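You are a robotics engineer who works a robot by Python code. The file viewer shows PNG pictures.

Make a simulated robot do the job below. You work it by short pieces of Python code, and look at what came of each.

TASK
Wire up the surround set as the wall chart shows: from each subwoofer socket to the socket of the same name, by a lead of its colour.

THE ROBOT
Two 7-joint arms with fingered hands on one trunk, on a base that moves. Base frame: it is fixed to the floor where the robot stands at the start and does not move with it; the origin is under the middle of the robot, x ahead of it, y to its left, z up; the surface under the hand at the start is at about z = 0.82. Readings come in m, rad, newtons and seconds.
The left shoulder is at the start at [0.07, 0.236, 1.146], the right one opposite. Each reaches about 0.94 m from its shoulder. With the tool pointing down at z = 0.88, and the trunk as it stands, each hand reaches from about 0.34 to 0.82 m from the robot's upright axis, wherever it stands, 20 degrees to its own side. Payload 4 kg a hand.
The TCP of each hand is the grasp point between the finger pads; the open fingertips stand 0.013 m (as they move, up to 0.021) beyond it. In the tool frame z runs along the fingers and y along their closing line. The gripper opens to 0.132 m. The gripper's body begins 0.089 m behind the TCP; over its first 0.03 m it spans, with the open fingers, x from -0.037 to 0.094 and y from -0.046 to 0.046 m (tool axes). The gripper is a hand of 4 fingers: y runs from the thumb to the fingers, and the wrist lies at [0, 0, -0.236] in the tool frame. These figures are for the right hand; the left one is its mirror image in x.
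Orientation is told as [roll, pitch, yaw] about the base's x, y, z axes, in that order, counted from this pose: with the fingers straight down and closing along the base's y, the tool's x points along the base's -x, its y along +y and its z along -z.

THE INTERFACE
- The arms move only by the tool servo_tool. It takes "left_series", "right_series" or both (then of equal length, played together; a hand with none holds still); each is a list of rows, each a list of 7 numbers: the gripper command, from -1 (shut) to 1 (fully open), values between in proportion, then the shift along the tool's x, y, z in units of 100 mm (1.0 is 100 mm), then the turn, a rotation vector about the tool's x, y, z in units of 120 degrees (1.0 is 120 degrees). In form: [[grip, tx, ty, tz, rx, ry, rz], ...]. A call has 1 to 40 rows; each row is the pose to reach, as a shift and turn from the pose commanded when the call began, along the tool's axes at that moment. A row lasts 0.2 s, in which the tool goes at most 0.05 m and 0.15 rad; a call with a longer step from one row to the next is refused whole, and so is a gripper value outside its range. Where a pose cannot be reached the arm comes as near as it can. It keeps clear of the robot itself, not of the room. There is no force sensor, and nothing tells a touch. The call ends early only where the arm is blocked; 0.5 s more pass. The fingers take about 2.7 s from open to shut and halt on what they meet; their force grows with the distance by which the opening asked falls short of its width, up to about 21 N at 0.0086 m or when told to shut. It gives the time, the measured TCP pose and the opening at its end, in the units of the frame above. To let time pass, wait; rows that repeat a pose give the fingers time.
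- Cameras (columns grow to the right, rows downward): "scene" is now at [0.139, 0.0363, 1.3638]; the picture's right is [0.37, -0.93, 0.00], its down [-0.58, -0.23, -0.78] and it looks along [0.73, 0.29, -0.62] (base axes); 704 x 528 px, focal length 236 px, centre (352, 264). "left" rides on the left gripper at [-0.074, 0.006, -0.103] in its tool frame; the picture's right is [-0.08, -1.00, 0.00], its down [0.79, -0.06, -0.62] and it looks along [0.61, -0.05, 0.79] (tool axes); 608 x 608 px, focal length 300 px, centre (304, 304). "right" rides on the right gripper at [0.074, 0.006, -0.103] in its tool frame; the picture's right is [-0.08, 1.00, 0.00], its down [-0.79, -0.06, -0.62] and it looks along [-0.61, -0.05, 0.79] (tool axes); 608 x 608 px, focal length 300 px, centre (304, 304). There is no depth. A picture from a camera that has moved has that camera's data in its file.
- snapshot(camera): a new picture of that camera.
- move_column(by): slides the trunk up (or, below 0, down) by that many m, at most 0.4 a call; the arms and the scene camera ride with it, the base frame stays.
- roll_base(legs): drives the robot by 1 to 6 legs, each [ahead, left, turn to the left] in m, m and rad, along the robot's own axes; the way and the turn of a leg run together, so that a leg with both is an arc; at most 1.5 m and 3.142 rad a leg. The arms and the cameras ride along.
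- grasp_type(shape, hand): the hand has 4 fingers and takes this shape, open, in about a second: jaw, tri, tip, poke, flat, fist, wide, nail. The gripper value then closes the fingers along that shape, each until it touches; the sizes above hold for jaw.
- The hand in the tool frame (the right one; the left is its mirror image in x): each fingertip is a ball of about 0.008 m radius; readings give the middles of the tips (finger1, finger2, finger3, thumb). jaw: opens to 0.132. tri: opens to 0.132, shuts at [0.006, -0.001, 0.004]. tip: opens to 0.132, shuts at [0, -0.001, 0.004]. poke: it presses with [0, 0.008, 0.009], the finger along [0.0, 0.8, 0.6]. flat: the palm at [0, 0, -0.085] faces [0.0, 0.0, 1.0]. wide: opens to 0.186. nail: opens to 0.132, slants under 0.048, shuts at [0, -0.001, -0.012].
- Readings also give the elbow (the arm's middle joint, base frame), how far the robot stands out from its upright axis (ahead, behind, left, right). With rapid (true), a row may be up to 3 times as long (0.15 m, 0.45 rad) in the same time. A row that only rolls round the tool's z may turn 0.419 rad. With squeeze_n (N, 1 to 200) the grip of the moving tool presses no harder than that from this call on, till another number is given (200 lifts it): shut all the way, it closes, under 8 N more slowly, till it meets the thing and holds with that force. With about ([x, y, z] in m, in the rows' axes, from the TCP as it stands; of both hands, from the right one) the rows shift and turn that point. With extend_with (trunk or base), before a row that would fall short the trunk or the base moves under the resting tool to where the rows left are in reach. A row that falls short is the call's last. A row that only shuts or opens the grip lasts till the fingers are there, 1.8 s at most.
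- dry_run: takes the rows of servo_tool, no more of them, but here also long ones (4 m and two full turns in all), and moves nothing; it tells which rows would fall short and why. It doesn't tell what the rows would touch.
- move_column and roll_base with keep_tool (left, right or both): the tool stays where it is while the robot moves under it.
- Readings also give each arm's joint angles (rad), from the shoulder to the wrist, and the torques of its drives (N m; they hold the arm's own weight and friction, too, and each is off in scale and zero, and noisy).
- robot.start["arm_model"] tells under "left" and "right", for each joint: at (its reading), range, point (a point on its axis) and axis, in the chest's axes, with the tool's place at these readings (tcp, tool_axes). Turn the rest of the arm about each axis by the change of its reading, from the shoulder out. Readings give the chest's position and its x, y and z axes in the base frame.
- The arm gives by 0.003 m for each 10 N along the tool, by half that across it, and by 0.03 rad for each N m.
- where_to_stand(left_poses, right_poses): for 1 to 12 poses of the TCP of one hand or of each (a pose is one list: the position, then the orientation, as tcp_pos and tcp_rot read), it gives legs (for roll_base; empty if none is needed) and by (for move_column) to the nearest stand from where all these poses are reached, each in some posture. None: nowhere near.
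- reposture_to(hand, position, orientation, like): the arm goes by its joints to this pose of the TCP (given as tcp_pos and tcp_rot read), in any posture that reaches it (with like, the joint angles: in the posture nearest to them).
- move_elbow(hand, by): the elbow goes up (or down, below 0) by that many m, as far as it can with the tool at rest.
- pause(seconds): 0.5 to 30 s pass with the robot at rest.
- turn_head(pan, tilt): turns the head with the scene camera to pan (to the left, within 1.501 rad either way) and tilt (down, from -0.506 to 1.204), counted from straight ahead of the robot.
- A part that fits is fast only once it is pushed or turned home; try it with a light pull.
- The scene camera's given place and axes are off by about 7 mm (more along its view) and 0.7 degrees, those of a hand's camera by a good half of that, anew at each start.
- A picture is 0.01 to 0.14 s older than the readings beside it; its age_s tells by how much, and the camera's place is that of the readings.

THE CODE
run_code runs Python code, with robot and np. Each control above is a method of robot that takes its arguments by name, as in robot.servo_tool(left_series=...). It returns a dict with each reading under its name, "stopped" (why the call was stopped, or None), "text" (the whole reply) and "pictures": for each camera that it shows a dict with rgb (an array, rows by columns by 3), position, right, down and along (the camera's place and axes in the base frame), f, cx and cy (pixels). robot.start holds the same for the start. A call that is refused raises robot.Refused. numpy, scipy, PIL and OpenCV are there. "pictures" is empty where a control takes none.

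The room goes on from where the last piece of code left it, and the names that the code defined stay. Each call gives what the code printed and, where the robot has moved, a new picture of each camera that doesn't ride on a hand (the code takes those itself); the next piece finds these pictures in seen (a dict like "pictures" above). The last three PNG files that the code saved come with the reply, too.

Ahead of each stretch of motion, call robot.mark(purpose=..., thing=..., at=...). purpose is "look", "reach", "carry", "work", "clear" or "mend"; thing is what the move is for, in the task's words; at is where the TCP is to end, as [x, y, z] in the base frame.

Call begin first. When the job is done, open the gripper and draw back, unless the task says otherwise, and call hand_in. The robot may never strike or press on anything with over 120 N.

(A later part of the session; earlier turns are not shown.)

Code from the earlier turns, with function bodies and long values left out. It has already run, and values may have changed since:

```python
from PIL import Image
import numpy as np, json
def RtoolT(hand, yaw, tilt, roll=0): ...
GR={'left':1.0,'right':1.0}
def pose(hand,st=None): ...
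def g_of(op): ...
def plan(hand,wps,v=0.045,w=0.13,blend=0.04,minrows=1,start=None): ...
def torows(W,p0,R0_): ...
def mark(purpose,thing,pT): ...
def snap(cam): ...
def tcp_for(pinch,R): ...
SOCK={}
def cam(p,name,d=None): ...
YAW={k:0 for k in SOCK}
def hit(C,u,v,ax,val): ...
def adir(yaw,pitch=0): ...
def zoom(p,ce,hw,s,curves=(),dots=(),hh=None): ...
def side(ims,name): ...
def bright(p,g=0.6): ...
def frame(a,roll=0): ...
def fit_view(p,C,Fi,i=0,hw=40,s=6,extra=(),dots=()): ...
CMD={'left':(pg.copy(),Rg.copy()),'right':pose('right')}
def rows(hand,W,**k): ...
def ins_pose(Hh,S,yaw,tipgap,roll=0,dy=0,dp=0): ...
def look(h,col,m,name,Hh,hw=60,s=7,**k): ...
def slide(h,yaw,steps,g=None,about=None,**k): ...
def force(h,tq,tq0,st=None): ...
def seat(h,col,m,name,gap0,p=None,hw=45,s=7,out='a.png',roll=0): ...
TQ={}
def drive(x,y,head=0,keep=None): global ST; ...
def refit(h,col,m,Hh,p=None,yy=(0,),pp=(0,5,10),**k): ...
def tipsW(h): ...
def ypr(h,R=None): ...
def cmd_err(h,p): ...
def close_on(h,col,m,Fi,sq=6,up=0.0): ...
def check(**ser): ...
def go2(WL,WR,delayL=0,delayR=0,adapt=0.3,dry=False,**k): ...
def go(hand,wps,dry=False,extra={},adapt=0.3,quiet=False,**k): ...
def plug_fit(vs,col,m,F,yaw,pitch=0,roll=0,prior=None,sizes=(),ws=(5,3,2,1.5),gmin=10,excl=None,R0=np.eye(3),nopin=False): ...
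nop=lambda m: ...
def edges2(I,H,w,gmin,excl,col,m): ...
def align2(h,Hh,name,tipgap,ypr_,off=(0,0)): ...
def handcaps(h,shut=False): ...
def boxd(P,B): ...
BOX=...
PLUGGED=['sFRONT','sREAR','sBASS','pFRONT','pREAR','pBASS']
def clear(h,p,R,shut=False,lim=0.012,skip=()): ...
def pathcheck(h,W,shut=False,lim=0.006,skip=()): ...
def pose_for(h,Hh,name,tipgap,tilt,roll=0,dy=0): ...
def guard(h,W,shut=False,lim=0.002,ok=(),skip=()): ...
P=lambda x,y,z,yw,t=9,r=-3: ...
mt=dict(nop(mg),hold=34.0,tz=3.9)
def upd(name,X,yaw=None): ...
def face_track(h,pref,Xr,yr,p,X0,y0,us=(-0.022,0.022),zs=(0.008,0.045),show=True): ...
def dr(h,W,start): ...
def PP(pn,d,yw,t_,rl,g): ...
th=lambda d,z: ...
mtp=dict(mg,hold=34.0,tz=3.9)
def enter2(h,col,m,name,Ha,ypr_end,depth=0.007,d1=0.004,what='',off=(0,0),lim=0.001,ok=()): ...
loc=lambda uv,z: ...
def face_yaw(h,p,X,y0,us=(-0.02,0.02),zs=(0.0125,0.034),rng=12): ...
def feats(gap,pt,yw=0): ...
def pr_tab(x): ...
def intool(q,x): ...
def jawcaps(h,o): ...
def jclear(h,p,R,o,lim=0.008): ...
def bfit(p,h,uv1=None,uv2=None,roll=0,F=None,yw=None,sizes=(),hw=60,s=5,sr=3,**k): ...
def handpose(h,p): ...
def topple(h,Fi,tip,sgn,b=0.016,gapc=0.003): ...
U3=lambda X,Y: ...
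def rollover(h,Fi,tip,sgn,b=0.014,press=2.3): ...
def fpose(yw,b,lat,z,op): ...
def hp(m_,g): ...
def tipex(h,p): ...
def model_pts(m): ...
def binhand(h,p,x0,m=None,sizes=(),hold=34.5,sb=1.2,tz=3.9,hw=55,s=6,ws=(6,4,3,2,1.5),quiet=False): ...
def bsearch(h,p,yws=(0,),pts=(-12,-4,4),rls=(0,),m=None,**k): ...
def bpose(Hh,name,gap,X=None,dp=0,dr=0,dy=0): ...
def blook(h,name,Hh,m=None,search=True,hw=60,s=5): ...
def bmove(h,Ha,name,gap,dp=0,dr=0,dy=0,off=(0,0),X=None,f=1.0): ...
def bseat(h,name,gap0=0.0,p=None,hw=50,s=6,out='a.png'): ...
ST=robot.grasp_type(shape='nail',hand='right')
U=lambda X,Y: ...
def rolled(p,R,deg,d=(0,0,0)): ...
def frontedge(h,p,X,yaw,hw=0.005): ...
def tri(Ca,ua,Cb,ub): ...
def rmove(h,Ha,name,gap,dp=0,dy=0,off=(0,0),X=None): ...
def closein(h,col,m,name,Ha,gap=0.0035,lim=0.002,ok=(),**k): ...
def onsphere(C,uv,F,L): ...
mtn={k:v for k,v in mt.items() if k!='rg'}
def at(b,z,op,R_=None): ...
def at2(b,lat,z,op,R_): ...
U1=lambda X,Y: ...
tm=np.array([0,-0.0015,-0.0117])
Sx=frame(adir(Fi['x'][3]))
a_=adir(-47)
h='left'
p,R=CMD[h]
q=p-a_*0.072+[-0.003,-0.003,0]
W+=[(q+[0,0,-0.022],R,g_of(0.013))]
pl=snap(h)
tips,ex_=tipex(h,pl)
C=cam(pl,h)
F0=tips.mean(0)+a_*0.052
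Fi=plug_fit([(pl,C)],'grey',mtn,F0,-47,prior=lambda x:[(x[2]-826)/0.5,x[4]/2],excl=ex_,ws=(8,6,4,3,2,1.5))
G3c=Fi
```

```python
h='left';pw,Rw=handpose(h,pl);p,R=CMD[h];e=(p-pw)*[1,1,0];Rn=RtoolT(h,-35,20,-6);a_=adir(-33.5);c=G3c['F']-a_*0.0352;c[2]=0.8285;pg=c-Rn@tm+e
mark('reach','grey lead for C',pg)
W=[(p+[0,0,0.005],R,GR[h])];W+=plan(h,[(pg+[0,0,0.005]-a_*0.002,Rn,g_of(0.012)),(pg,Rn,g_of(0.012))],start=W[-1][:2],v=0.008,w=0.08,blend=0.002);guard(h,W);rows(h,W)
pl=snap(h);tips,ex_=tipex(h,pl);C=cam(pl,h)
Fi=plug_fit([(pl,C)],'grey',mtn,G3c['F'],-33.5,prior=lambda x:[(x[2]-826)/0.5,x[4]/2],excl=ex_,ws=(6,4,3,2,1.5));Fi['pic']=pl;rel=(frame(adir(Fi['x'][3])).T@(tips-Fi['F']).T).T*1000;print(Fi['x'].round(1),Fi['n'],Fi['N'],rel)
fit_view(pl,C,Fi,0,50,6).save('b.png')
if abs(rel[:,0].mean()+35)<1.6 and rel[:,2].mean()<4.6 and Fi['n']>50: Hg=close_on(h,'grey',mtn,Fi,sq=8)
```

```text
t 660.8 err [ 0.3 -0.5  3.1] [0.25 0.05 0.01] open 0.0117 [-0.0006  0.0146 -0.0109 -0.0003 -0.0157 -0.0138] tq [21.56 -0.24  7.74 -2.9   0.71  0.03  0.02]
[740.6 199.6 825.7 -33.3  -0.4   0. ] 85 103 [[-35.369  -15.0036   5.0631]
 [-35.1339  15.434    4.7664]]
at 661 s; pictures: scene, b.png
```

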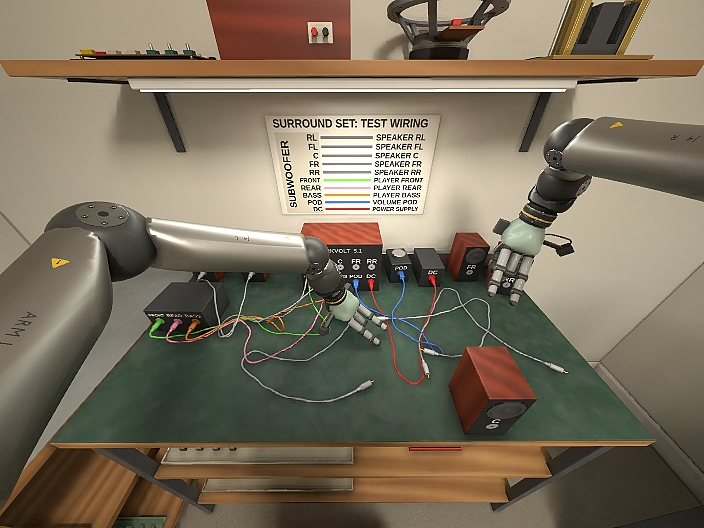

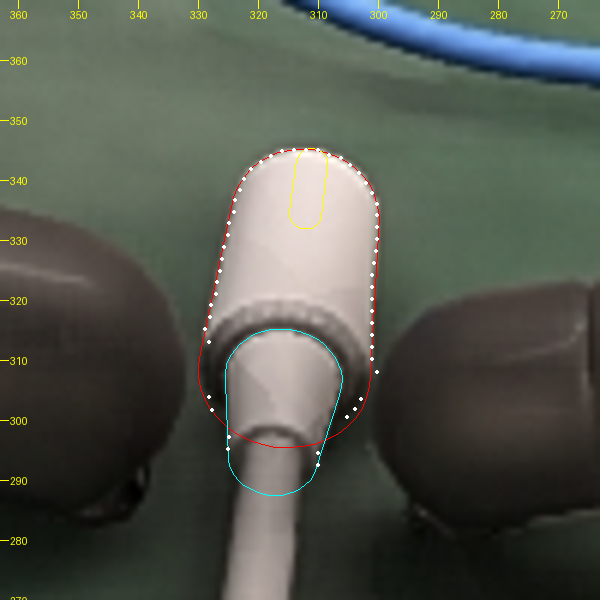

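```python
h='left';p,R=CMD[h];Rn=RtoolT(h,-34,18,-3.5);q=p+R@tm-Rn@tm+[0,0,0.0005]
rows(h,[(q,Rn,GR[h])]);print(tipsW(h));Hg=close_on(h,'grey',mtn,Fi,sq=8);print(tipsW(h))
```

```text
t 661.5 err [1.1 1.  1. ] [ 0.18 -0.15 -0.11] open 0.0117 [-0.0006  0.0146 -0.0109 -0.0003 -0.0157 -0.0138] tq [22.89  0.92  7.85 -2.53  0.59 -0.15  0.  ]
[[0.637  0.1449 0.8295]
 [0.7042 0.2062 0.83  ]
 [0.6747 0.1226 0.8425]
 [0.7208 0.2317 0.8311]]
t 663.0 err [-0.2  0.1  2.9] [-0.31  0.1  -0.12] open 0.0 [-0.0004  0.0072 -0.012   0.0004 -0.0111 -0.0121] tq [21.08  1.26  6.68 -3.42  0.02 -0.49 -0.12]
inhand [ 32.3   1.3   0.2   0.6 -13.6  -0.1] b 34.0 tips off [1.  3.9] 61 68 sd [0.21 0.07 0.22 0.5  0.33]
[[0.6409 0.1485 0.8262]
 [0.7071 0.2117 0.8326]
 [0.6829 0.1292 0.8359]
 [0.7179 0.2264 0.8318]]
at 663 s; pictures: scene, a.png
```

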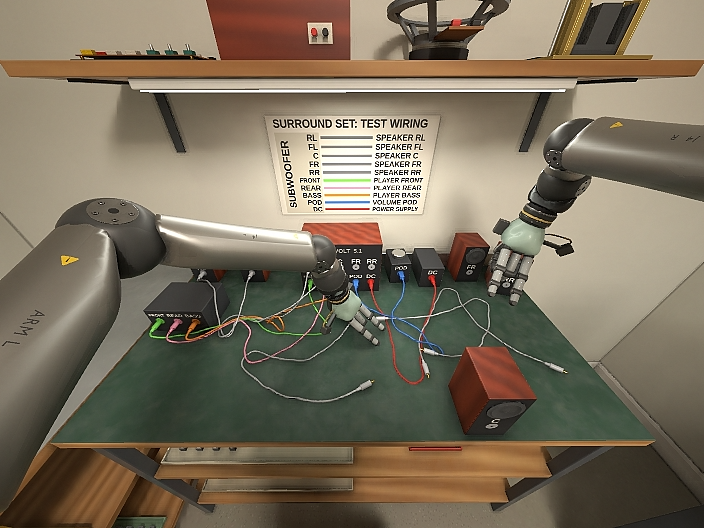

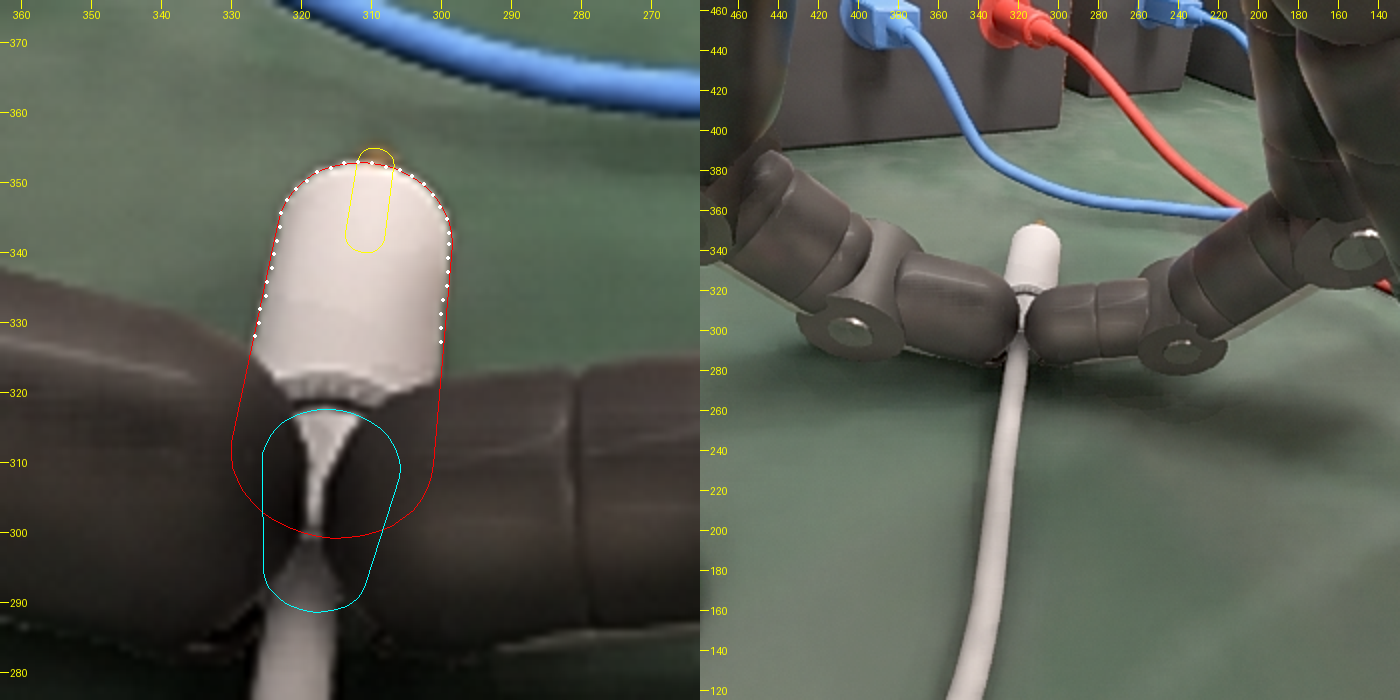

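```python
h='left';p,R=CMD[h];mark('carry','grey lead to the subwoofer C socket',[0.80,0.253,0.92])
rows(h,[(p+[0,0,0.005],R,-1),(p+[0,0,0.013],R,-1),(p+[0.002,0.002,0.026],R,-1)],squeeze_n=200)
Hg=refit(h,'grey',mtn,Hg,pp=(0,5,10));Hg['im'].save('b.png');print(SOCK['sC'])
if Hg['n']>45:
    p1,R1=ins_pose(Hg,SOCK['sC'],0,0.011,roll=-3,dp=-5);print(p1,ypr(h,R1))
    wps=[(np.array([0.755,0.245,0.915]),RtoolT(h,-10,12,-3),-1),(p1+[-0.015,0,0.0],R1,-1),(p1,R1,-1)]
    W=plan(h,wps,start=CMD[h],v=0.03,blend=0.02);guard(h,W,True);check(left_series=torows(W,*CMD[h]));rows(h,W)
    Ha=look(h,'grey',mtp,'sC',refit(h,'grey',mtp,Hg,pp=(0,6,12,18)),ws=(3,2,1.5))
    Image.fromarray(bright(Ha['pic'],0.7)['rgb']).rotate(180).resize((912,912),Image.BICUBIC).save('c.png')
```

```text
t 664.1 err [0.2 0.5 1. ] [ 0.15  0.01 -0.09] open 0.0 [-0.0004  0.0072 -0.012   0.     -0.0096 -0.0125] tq [23.15  0.95  8.4  -3.17  0.54 -0.11 -0.02]
inhand [33.   1.4  3.5  1.2 -8.3 -0.1] b 33.9 tips off [0.5 3.9] 62 74 sd [0.22 0.07 0.22 0.47 0.36]
[0.8511 0.2532 0.925 ]
[0.7964 0.252  0.9207] [-1.   3.3 -2.8]
t 666.5 err [ 1.9 -2.2 -0.2] [ 0.02 -0.04 -0.39] open 0.0 [ 0.0003  0.0071 -0.0101  0.     -0.0096 -0.0125] tq [25.89  1.93  2.68 -6.01  0.07  0.13  0.07]
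inhand [34.4 -0.2  9.1 -2.2  2.9 -0.2] b 34.2 tips off [0.  3.9] 103 120 sd [0.18 0.04 0.16 0.19 0.29]
inhand [34.3 -0.2  9.1 -2.2  2.9 -0.3] b 34.2 tips off [0.  3.9] 101 120 sd [0.18 0.04 0.16 0.19 0.28]
ring [0.8523 0.2522 0.9237] share 0.75 | tip->hole by size [10.2  3.3 -9.2] by plane [ 9.1  3.3 -8.4] plug yaw/pitch [-3.2  6.5]
at 666 s; pictures: scene, b.png, a.png, c.png
```

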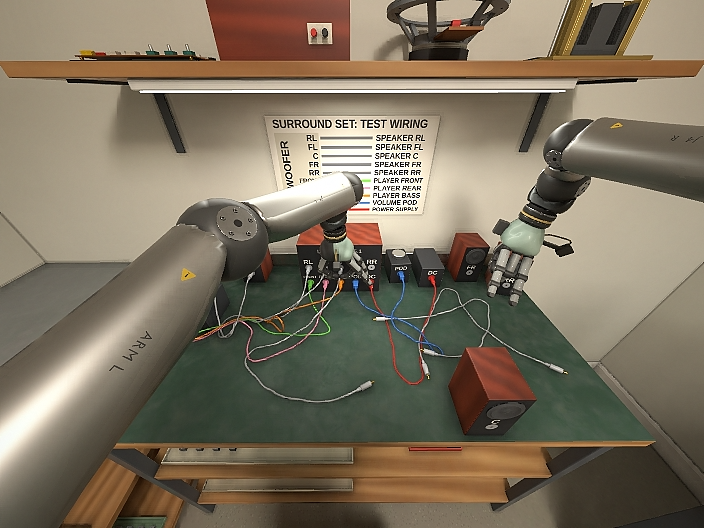

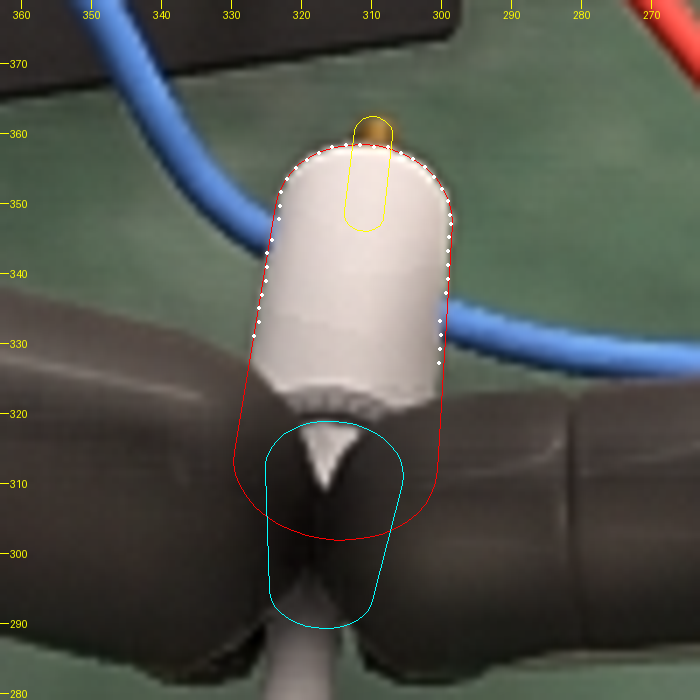

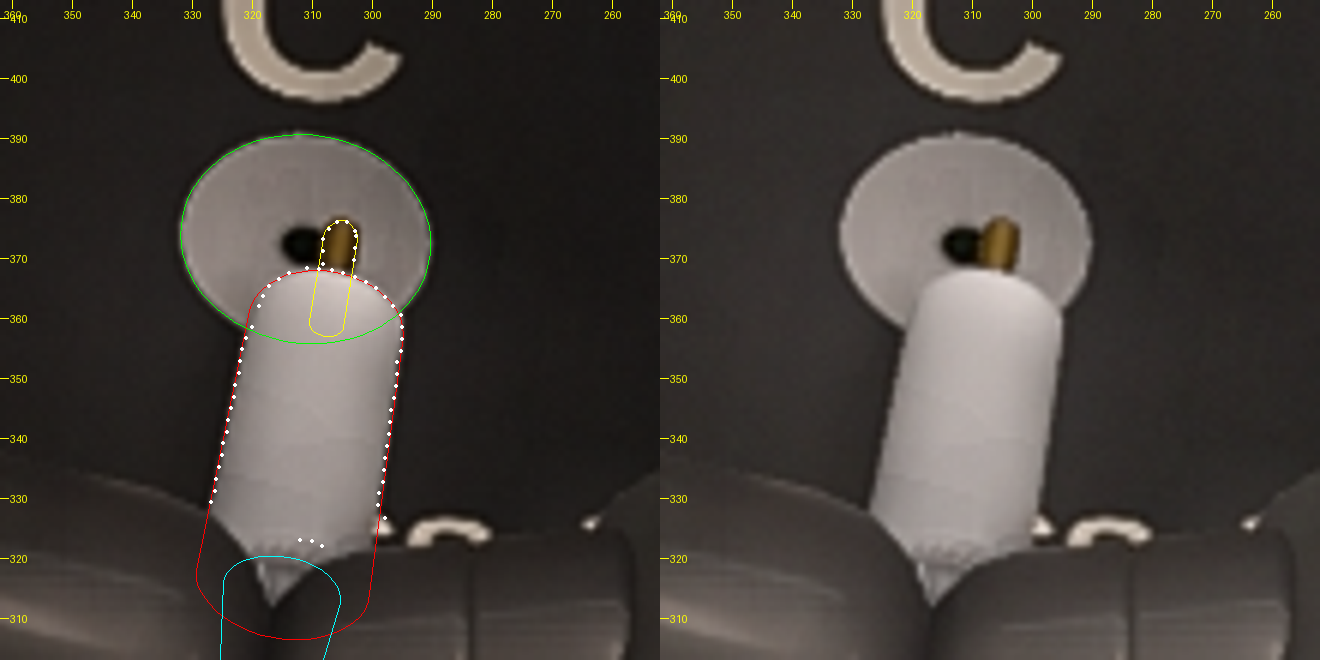

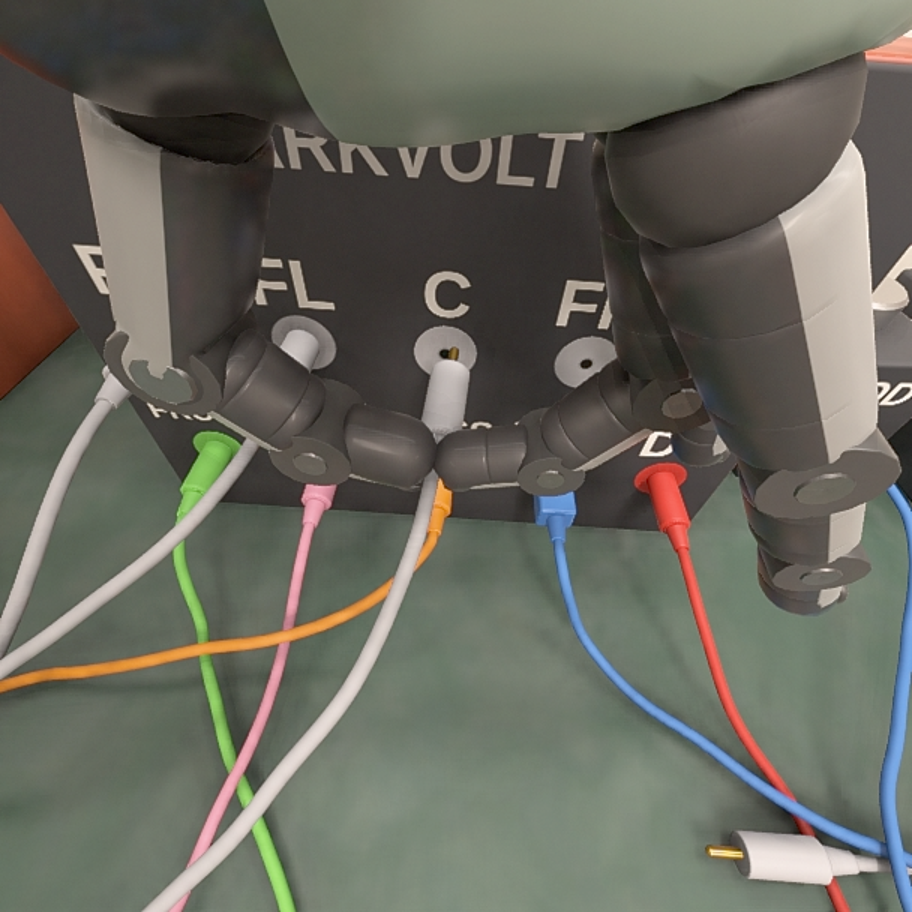

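```python
h='left';Ha=closein(h,'grey',mtp,'sC',Ha,dp=2.0,dy=-1.5)
p,R=CMD[h];print(clear(h,p+[0.0075,0,0],R,True,0.008))
```

```text
ypr [ 0.9 -1.2 -2.8]
Traceback (most recent call last):
  File "code364", line 2, in <module>
    h='left';Ha=closein(h,'grey',mtp,'sC',Ha,dp=2.0,dy=-1.5)
                ~~~~~~~^^^^^^^^^^^^^^^^^^^^^^^^^^^^^^^^^^^^^
  File "code329", line 9, in closein
    W=plan(h,[(p1,R1,-1)],start=CMD[h],v=0.008,w=0.06);guard(h,W,True,lim=lim,ok=ok);check(**{h+'_series':torows(W,*CMD[h])});rows(h,W)
                                                       ~~~~~^^^^^^^^^^^^^^^^^^^^^^^^
  File "code189", line 7, in guard
    if bad: raise Exception('path not clear: %s'%bad)
            ^^^^^^^^^^^^^^^^^^^^^^^^^^^^^^^^^^^^^^^^^
Exception: path not clear: [(3, array([0.802, 0.254, 0.915]), ['thumb-sFL 2'])]
at 666 s; pictures: none, as the robot has not moved
```

```python
h='left';p1,R1=pose_for(h,Ha,'sC',0.0035,0,6,dy=-1.5);p1=p1+(CMD[h][0]-Ha['pw'])*0.6+[0.0004,-0.001,-0.0008]
print(ypr(h,R1),clear(h,p1+[0.0075,0,0],R1,True,0.008))
W=plan(h,[(p1,R1,-1)],start=CMD[h],v=0.008,w=0.06);guard(h,W,True);check(left_series=torows(W,*CMD[h]));rows(h,W)
Ha=look(h,'grey',mtp,'sC',refit(h,'grey',mtp,Ha,pp=(-3,0,4)),ws=(3,2,1.5))
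```

```text
[ 1. -0.  6.] ['thumb-sFL 7', 'front-sub 5', 'palm0-sub 5']
Traceback (most recent call last):
  File "code365", line 4, in <module>
    W=plan(h,[(p1,R1,-1)],start=CMD[h],v=0.008,w=0.06);guard(h,W,True);check(left_series=torows(W,*CMD[h]));rows(h,W)
                                                                       ~~~~~^^^^^^^^^^^^^^^^^^^^^^^^^^^^^^^
  File "code144", line 5, in check
    if 'every row' not in t: raise Short(t.split('\n')[0][:400])
                             ^^^^^^^^^^^^^^^^^^^^^^^^^^^^^^^^^^^
Short: left hand would fall short: row 3, 4, 5 (row 3: joint 3 at its end (1 is at the shoulder); short by 0.003 m and 0.07 rad; another posture of the arm reaches the last pose; with extend_with the robot looks for a place from which the rows are in reach)
at 666 s; pictures: scene
```

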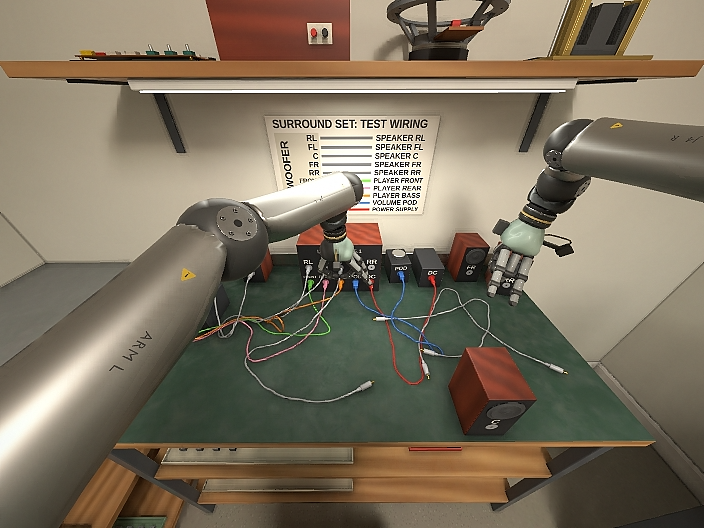

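```python
h='left'
for t_,rl in ((1.5,0),(2.5,1),(3.5,1),(3.5,-1)):
    p1,R1=pose_for(h,Ha,'sC',0.0035,t_,rl,dy=-1.5);p1=p1+(CMD[h][0]-Ha['pw'])*0.6+[0.0004,-0.001,-0.0008]
    W=plan(h,[(p1,R1,-1)],start=CMD[h],v=0.008,w=0.06)
    try:
        check(left_series=torows(W+[(p1+[0.008,0,0],R1,-1)],*CMD[h]));print(t_,rl,'ok',clear(h,p1+[0.0075,0,0],R1,True,0.008));break
    except Exception as e: print(t_,rl,str(e)[:80])
else: raise Exception('none')
guard(h,W,True,lim=0.001);rows(h,W)
Ha=look(h,'grey',mtp,'sC',refit(h,'grey',mtp,Ha,pp=(-3,0,4)),ws=(3,2,1.5))
```

```text
1.5 0 left hand would fall short: row 3, 4 (row 3: joint 3 at its end (1 is at the sho
2.5 1 left hand would fall short: row 4 (row 4: joint 3 at its end (1 is at the should
3.5 1 left hand would fall short: row 4 (row 4: joint 3 at its end (1 is at the should
3.5 -1 ok ['thumb-sFL 1']
t 668.3 err [-1.2 -0.5  2.2] [ 0.03 -0.05 -0.16] open 0.0 [ 0.0003  0.0071 -0.0101  0.     -0.0096 -0.0125] tq [25.78  2.12  2.59 -6.43  0.04 -0.02  0.01]
inhand [34.  -0.1  9.5 -2.3  3.6 -0.3] b 33.8 tips off [0. 4.] 112 130 sd [0.11 0.04 0.11 0.19 0.19]
inhand [34.  -0.1  9.4 -2.3  3.6 -0.3] b 33.8 tips off [0. 4.] 114 130 sd [0.11 0.04 0.11 0.19 0.19]
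ring [0.851  0.2538 0.9249] share 0.82 | tip->hole by size [ 6.2  0.1 -1.1] by plane [ 6.3  0.1 -1.2] plug yaw/pitch [-1.8  7.3]
at 668 s; pictures: scene, a.png
```

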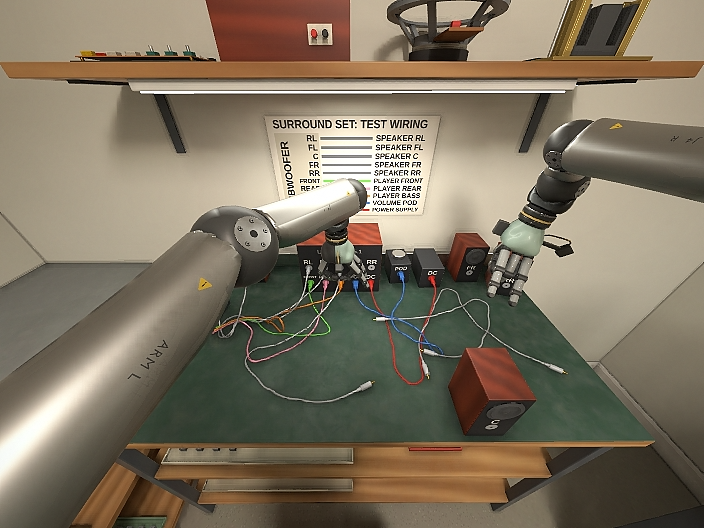

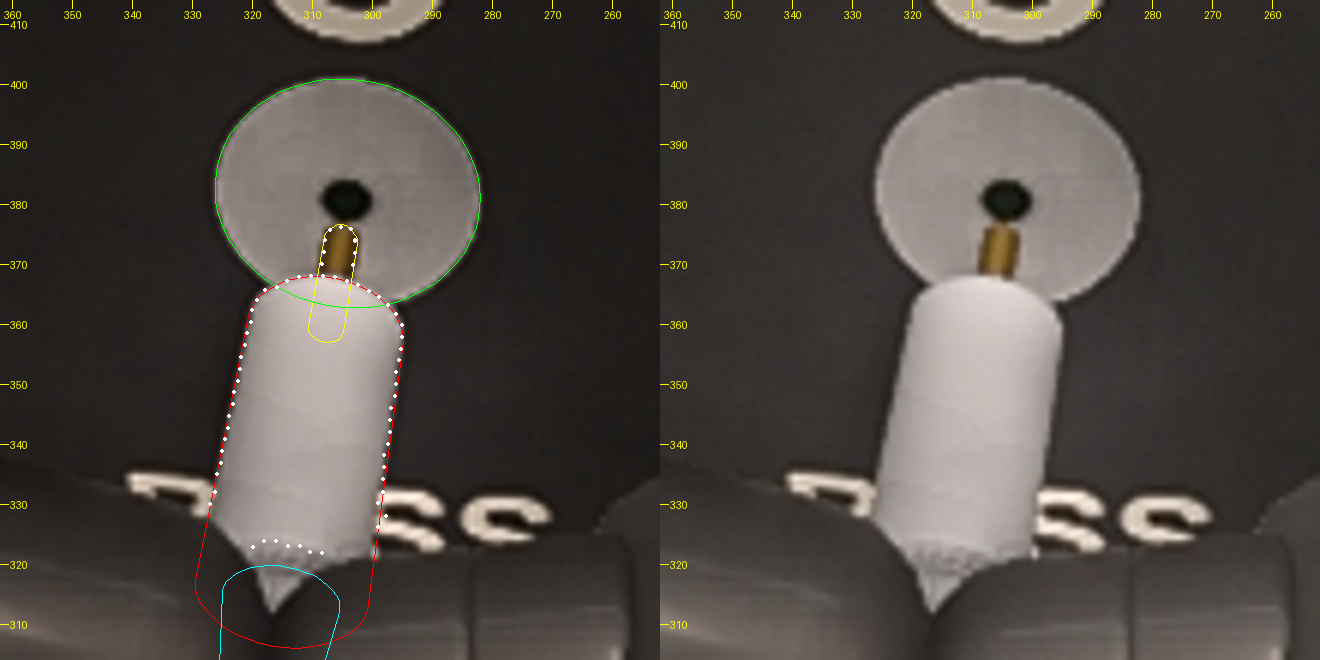

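```python
h='left';He=enter2(h,'grey',mtp,'sC',Ha,(0,10,2),depth=0.007,d1=0.0035,what='grey plug into the subwoofer C socket',lim=-0.0005)
print(cmd_err(h,He['pic'])*1000,(tipex(h,He['pic'])[0].mean(0)-He['X'])*1000)
```

```text
row 0 [0.816 0.252 0.917] ['front-sub 3']
t 670.5 err [-4.1 -0.4 -0.4] [0.   0.47 0.02] open 0.0 [ 0.0003  0.0071 -0.0101 -0.0004 -0.0087 -0.0121] tq [28.74  3.15  2.27 -9.61  1.83 -1.7  -0.04]
  force [ 9.6 -1.4  1.5]
inhand [33.4  0.3  3.7 -1.4 -5.9 -0.4] b 33.9 tips off [-0.3  3.9] 65 85 sd [0.12 0.09 0.12 0.49 0.18]
inhand [33.4  0.3  3.7 -1.5 -5.9 -0.5] b 33.9 tips off [-0.4  3.9] 67 86 sd [0.12 0.08 0.13 0.48 0.18]
ring [0.8524 0.2523 0.9252] share 0.76 | tip->hole by size [-3.3  0.2 -1.3] by plane [-4.6  0.1 -0.5] plug yaw/pitch [-1.4  3.5]
[ 3.9329  0.0486 -0.1714] [-41.8927   0.4094   2.4879]
at 670 s; pictures: scene, a.png
```

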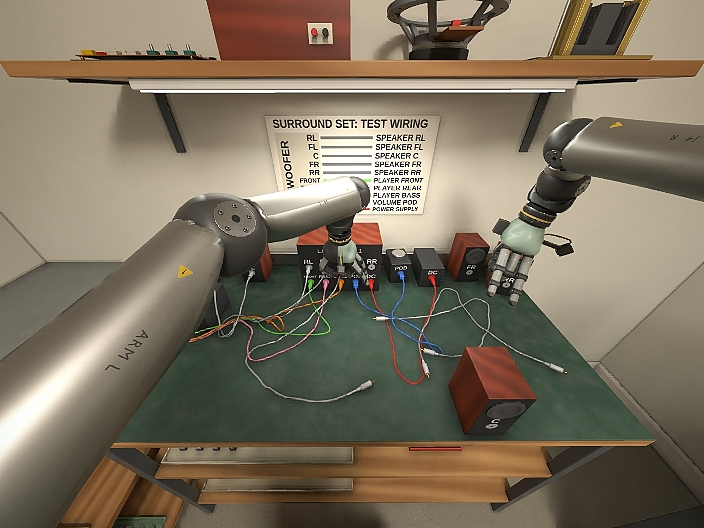

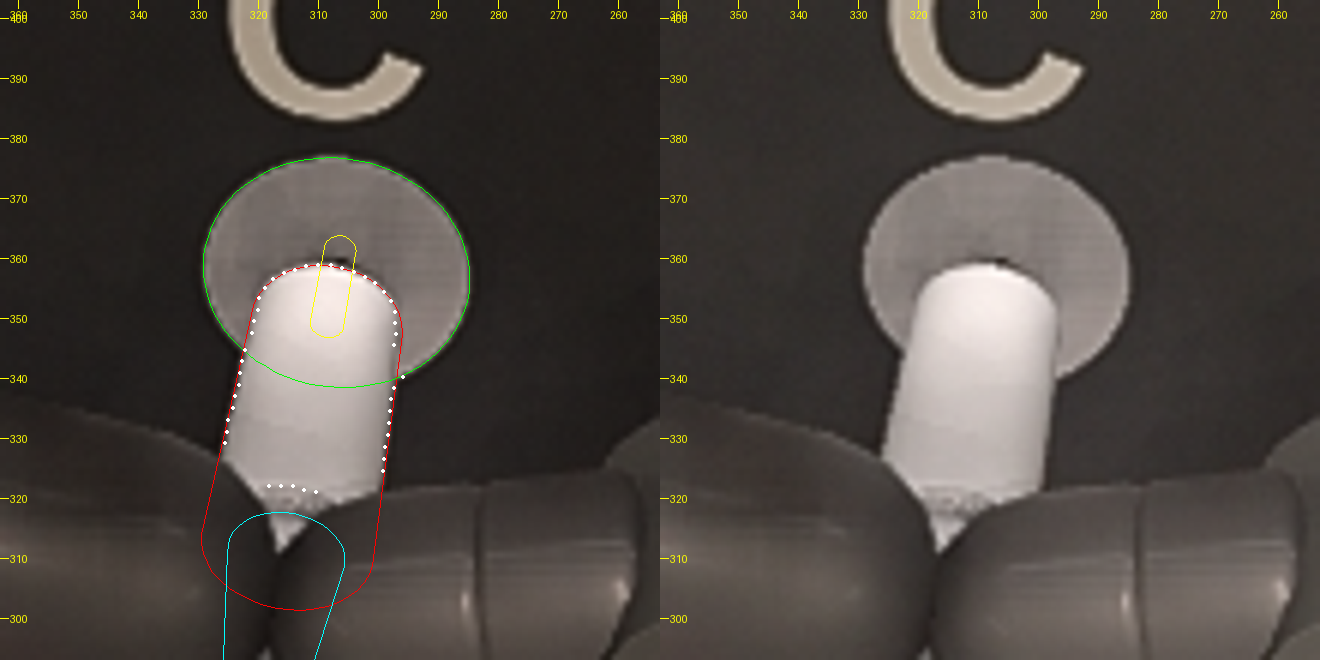

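```python
h='left';mid=tipex(h,He['pic'])[0].mean(0)
def homepush(h,name,d,left,up,dyaw=0,about=None,n=None):
    n=n or int(np.ceil(d/2.5));steps=[(0.2,left*0.5,up*0.55,dyaw*0.5),(1.0,left,up,dyaw)]+[(1.0+(d-1.0)*(i+1)/n,left,up,dyaw) for i in range(n)]
    p,R=CMD[h];Sx=frame(adir(YAW[name]));check(**{h+'_series':torows([(p+Sx@np.array(s_[:3])/1000,R,-1) for s_ in steps],p,R)})
    slide(h,YAW[name],steps,about=about,squeeze_n=200);print('  force',force(h,ST[h+'_joint torques'],TQ[h]))
homepush(h,'sC',10.5,-0.4,2.6,-2,mid)
S_=seat(h,'grey',mt,'sC',0.0,out='a.png');e=cmd_err(h,S_['pic']);print(e*1000)
```

```text
t 672.2 err [-8.   0.1 -0.2] [0.2  0.64 0.1 ] open 0.0 [ 0.0003  0.0071 -0.0101  0.0001 -0.0097 -0.0122] tq [ 31.17   4.13   0.67 -13.23   4.24  -3.69  -0.11]
  force [22.9 -3.4  1. ]
gap -0.3 mm yaw/pitch [0.8 0.1] 34 66 ring moved [-0.6  0.  -1.6] share 0.74 tips [-35.9  -0.8   6.3]
[10.0696  0.2347  0.9215]
at 672 s; pictures: scene, a.png
```

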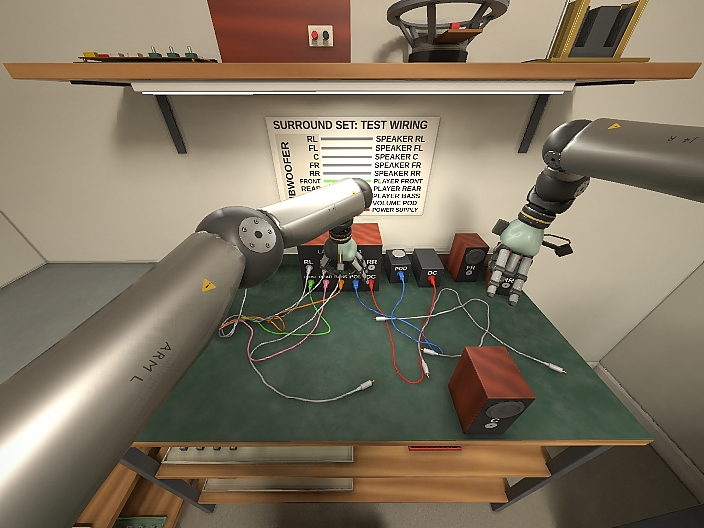

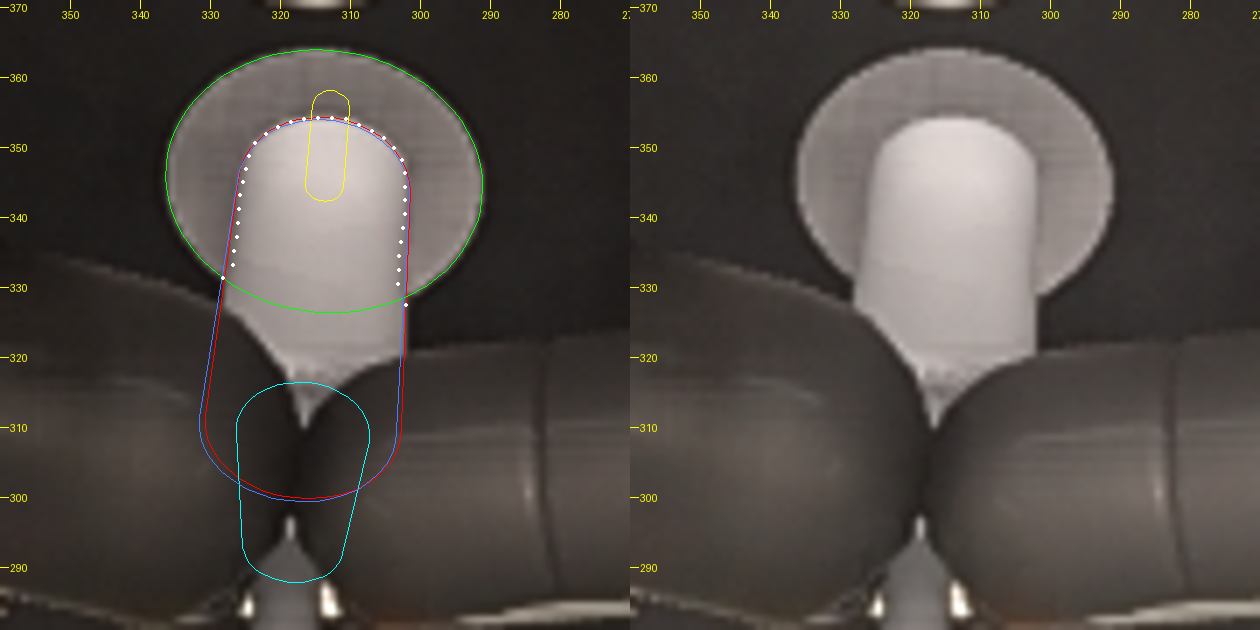

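```python
def letgo(h,col,m,name,d,what,op=0.014,back=0.004,up=0.013):
    a=adir(YAW[name]);Sx=frame(a);p,R=CMD[h];d=Sx@np.array(d)/1000;q=p+d
    mark('work','light pull on the plug in '+what,q)
    rows(h,[(p+d*0.5,R,-1),(q,R,-1)]);print('  pull',force(h,ST[h+'_joint torques'],TQ[h]))
    mark('clear','plug in '+what,q-a*0.03+[0,0,0.04])
    rows(h,[(q,R,g_of(op)),(q-a*back+[0,0,up],R,g_of(op))])
    return seat(h,col,m,name,0.0,out='b.png')
h='left';S_=letgo(h,'grey',mt,'sC',(-10.8,0,-1.6),'the subwoofer C socket')
```

```text
t 673.0 err [ 2.2 -1.  -0.2] [ 0.23 -0.05 -0.24] open 0.0 [ 0.0003  0.0071 -0.0101  0.0001 -0.0097 -0.0122] tq [24.53  0.31  3.63 -4.88 -0.62  0.95  0.  ]
  pull [-4.9 -0.7 -0.2]
t 674.6 err [-0.5 -0.3 -0.5] [ 0.23  0.06 -0.24] open 0.015 [-0.0009  0.015  -0.0111  0.0003 -0.0169 -0.0125] tq [24.9   2.04  3.14 -6.53  0.23 -0.05 -0.05]
gap 0.5 mm yaw/pitch [-0.5  0.7] 112 145 ring moved [ 0.3  0.1 -0.7] share 0.74 tips [-43.6  -0.4  18. ]
at 675 s; pictures: scene, b.png
```

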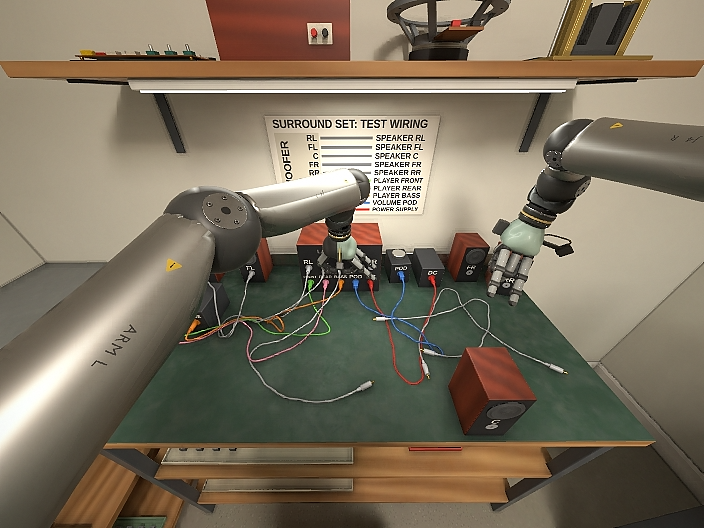

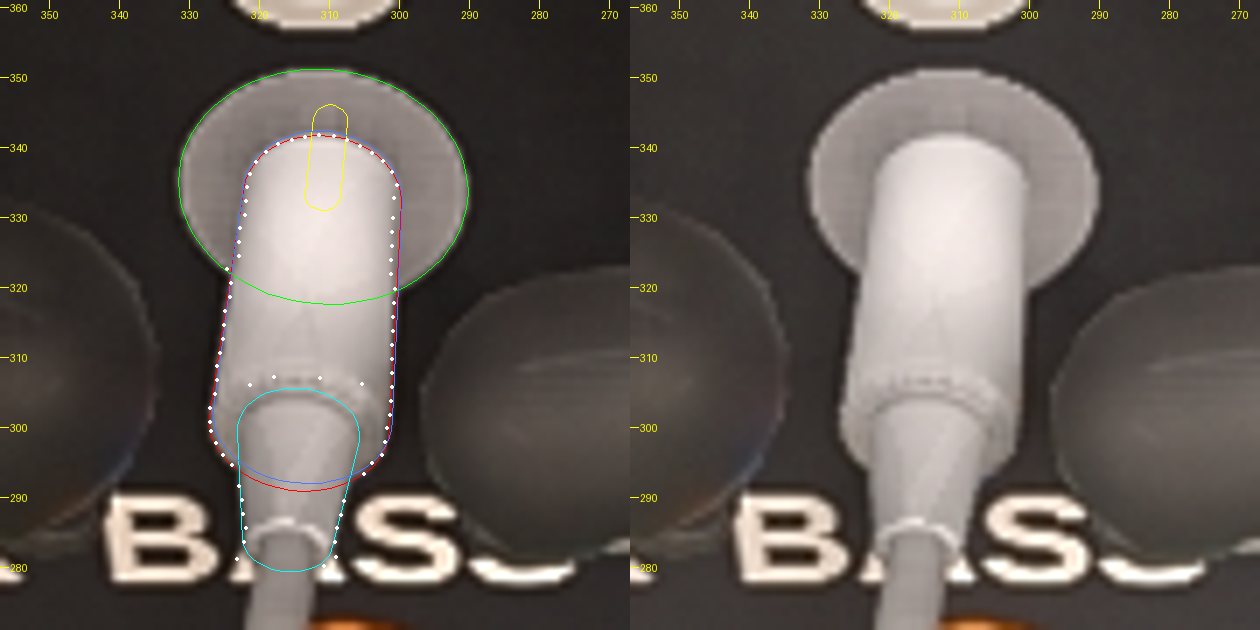

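```python
import inspect
if 'sC' not in PLUGGED: PLUGGED.append('sC')
print(PLUGGED)
print(BOX)
print(SOCK, YAW)
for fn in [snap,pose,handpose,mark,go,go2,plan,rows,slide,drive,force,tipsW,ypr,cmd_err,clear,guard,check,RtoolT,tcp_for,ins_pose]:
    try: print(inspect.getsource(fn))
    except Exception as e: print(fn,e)
```

```text
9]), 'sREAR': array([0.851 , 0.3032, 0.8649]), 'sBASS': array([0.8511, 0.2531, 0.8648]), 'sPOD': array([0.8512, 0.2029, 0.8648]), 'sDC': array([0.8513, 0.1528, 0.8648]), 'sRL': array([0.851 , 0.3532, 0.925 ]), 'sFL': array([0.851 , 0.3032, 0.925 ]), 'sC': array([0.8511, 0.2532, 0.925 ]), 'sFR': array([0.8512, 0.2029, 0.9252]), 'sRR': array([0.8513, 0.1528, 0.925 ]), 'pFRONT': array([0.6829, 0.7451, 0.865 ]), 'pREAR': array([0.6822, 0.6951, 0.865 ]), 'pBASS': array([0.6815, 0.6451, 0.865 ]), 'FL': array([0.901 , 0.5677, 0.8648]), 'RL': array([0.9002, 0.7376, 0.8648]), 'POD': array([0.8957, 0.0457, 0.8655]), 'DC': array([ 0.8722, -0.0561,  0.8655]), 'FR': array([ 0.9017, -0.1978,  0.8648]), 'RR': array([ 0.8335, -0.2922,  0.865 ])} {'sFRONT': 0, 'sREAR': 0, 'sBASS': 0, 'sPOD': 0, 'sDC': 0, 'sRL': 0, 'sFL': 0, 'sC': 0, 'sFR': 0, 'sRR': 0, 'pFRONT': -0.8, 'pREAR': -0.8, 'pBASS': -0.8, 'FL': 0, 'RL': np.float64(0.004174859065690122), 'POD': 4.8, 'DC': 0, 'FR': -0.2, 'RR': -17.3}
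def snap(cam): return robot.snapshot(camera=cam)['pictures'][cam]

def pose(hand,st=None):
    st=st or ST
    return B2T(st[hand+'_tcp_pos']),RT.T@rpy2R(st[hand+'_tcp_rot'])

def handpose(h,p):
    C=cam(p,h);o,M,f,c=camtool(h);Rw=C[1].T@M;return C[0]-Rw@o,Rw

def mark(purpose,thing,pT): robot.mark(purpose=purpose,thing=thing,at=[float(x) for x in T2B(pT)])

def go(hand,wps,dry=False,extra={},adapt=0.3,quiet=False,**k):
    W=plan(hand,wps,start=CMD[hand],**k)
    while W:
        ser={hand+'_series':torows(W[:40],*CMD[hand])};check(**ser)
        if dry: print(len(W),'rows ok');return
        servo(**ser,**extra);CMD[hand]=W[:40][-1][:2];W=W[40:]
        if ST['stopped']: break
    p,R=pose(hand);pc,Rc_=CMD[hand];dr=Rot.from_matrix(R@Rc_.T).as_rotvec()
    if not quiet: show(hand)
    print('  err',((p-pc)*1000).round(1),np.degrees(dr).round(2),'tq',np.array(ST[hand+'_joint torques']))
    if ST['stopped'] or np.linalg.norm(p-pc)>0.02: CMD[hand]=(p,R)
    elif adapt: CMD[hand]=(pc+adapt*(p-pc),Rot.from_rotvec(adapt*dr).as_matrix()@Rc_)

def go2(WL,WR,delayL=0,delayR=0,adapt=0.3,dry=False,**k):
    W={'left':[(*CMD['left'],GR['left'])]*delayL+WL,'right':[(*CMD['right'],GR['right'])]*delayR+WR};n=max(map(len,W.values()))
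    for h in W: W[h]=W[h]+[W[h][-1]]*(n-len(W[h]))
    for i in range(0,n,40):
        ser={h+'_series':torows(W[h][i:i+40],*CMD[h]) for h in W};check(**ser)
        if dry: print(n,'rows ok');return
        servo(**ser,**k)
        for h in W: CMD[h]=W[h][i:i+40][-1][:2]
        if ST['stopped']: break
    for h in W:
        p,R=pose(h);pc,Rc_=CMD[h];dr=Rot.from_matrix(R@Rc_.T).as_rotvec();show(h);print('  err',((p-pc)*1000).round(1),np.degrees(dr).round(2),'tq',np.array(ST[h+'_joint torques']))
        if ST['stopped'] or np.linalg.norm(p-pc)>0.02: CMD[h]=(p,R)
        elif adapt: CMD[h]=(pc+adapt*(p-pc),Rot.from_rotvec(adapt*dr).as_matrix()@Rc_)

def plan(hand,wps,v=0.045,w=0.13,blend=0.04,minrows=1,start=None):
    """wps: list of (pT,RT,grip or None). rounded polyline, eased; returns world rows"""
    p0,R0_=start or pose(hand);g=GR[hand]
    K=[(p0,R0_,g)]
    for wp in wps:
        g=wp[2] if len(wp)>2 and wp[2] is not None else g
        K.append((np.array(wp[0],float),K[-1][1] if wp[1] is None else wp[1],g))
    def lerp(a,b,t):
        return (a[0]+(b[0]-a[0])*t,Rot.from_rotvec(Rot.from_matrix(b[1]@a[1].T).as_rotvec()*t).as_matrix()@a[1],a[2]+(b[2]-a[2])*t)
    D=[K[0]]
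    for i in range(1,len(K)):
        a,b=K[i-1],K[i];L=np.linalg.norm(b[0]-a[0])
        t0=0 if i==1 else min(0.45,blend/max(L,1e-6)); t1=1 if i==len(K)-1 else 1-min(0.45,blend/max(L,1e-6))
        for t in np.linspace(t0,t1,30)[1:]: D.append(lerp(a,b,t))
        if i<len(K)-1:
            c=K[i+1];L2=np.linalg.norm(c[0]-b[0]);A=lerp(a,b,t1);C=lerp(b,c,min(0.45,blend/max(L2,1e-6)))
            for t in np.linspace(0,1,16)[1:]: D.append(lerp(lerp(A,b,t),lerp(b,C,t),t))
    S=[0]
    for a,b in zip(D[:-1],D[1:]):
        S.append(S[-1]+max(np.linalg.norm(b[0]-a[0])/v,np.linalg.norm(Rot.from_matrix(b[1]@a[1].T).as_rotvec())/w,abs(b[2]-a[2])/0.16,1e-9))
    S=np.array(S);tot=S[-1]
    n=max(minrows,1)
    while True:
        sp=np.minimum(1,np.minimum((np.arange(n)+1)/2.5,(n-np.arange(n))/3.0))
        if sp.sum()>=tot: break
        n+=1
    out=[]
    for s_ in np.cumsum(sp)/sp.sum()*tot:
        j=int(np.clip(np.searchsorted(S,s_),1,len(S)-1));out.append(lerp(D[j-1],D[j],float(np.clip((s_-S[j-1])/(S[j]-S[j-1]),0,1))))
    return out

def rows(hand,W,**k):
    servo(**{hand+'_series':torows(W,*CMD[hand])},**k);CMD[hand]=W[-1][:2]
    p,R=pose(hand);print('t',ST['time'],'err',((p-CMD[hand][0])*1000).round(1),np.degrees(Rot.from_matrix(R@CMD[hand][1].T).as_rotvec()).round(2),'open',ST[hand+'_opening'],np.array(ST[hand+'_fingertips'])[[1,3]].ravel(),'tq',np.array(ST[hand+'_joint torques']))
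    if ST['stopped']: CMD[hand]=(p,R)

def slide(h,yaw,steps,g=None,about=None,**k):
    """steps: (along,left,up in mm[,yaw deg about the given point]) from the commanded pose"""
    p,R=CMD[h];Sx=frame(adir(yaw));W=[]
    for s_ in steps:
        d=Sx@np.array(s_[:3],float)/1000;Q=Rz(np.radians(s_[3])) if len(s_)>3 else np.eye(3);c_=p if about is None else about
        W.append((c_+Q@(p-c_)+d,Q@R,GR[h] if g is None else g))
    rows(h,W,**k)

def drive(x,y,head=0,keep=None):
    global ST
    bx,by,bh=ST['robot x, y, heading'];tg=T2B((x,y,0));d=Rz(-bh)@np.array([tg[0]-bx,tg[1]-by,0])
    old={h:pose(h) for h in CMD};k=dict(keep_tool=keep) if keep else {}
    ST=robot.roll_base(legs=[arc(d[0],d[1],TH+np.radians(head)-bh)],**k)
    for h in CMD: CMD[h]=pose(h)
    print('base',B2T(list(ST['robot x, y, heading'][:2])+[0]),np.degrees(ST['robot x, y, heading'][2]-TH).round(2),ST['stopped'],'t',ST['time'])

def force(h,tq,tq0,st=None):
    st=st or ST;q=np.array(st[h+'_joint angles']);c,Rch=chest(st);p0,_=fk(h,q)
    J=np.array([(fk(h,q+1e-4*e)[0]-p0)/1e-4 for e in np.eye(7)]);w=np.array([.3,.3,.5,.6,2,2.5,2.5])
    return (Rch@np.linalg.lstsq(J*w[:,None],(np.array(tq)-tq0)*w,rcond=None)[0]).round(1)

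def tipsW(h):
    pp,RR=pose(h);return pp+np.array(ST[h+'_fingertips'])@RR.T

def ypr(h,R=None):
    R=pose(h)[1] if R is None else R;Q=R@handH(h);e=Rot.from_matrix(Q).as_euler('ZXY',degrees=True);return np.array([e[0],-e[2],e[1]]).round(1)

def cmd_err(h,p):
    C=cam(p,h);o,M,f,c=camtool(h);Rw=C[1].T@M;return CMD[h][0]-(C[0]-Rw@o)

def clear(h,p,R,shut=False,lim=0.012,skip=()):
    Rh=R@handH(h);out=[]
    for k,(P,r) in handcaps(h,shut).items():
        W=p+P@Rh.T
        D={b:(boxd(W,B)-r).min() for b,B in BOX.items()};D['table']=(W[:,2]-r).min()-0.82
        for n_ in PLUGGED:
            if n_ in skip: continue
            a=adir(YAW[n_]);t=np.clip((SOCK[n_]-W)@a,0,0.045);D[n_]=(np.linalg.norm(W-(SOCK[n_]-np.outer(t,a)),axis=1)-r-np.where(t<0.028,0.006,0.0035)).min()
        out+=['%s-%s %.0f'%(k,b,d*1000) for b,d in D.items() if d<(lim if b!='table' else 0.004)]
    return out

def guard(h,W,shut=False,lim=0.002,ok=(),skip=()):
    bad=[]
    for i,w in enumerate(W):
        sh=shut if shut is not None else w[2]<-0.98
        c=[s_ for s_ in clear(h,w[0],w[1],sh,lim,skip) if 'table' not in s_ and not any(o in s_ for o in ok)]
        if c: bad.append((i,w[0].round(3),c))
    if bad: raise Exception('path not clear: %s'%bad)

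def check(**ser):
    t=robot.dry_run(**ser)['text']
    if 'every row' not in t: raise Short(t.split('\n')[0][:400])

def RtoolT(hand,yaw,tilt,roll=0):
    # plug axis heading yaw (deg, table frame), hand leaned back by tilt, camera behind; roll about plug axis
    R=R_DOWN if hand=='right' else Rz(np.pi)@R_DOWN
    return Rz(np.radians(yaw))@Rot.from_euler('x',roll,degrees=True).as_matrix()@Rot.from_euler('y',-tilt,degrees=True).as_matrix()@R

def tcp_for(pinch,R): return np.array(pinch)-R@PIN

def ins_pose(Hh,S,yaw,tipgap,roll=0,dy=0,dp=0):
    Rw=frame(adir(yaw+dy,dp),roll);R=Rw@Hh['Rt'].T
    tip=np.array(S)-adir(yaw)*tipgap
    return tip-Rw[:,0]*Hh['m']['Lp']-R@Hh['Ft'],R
at 675 s; pictures: none, as the robot has not moved
```

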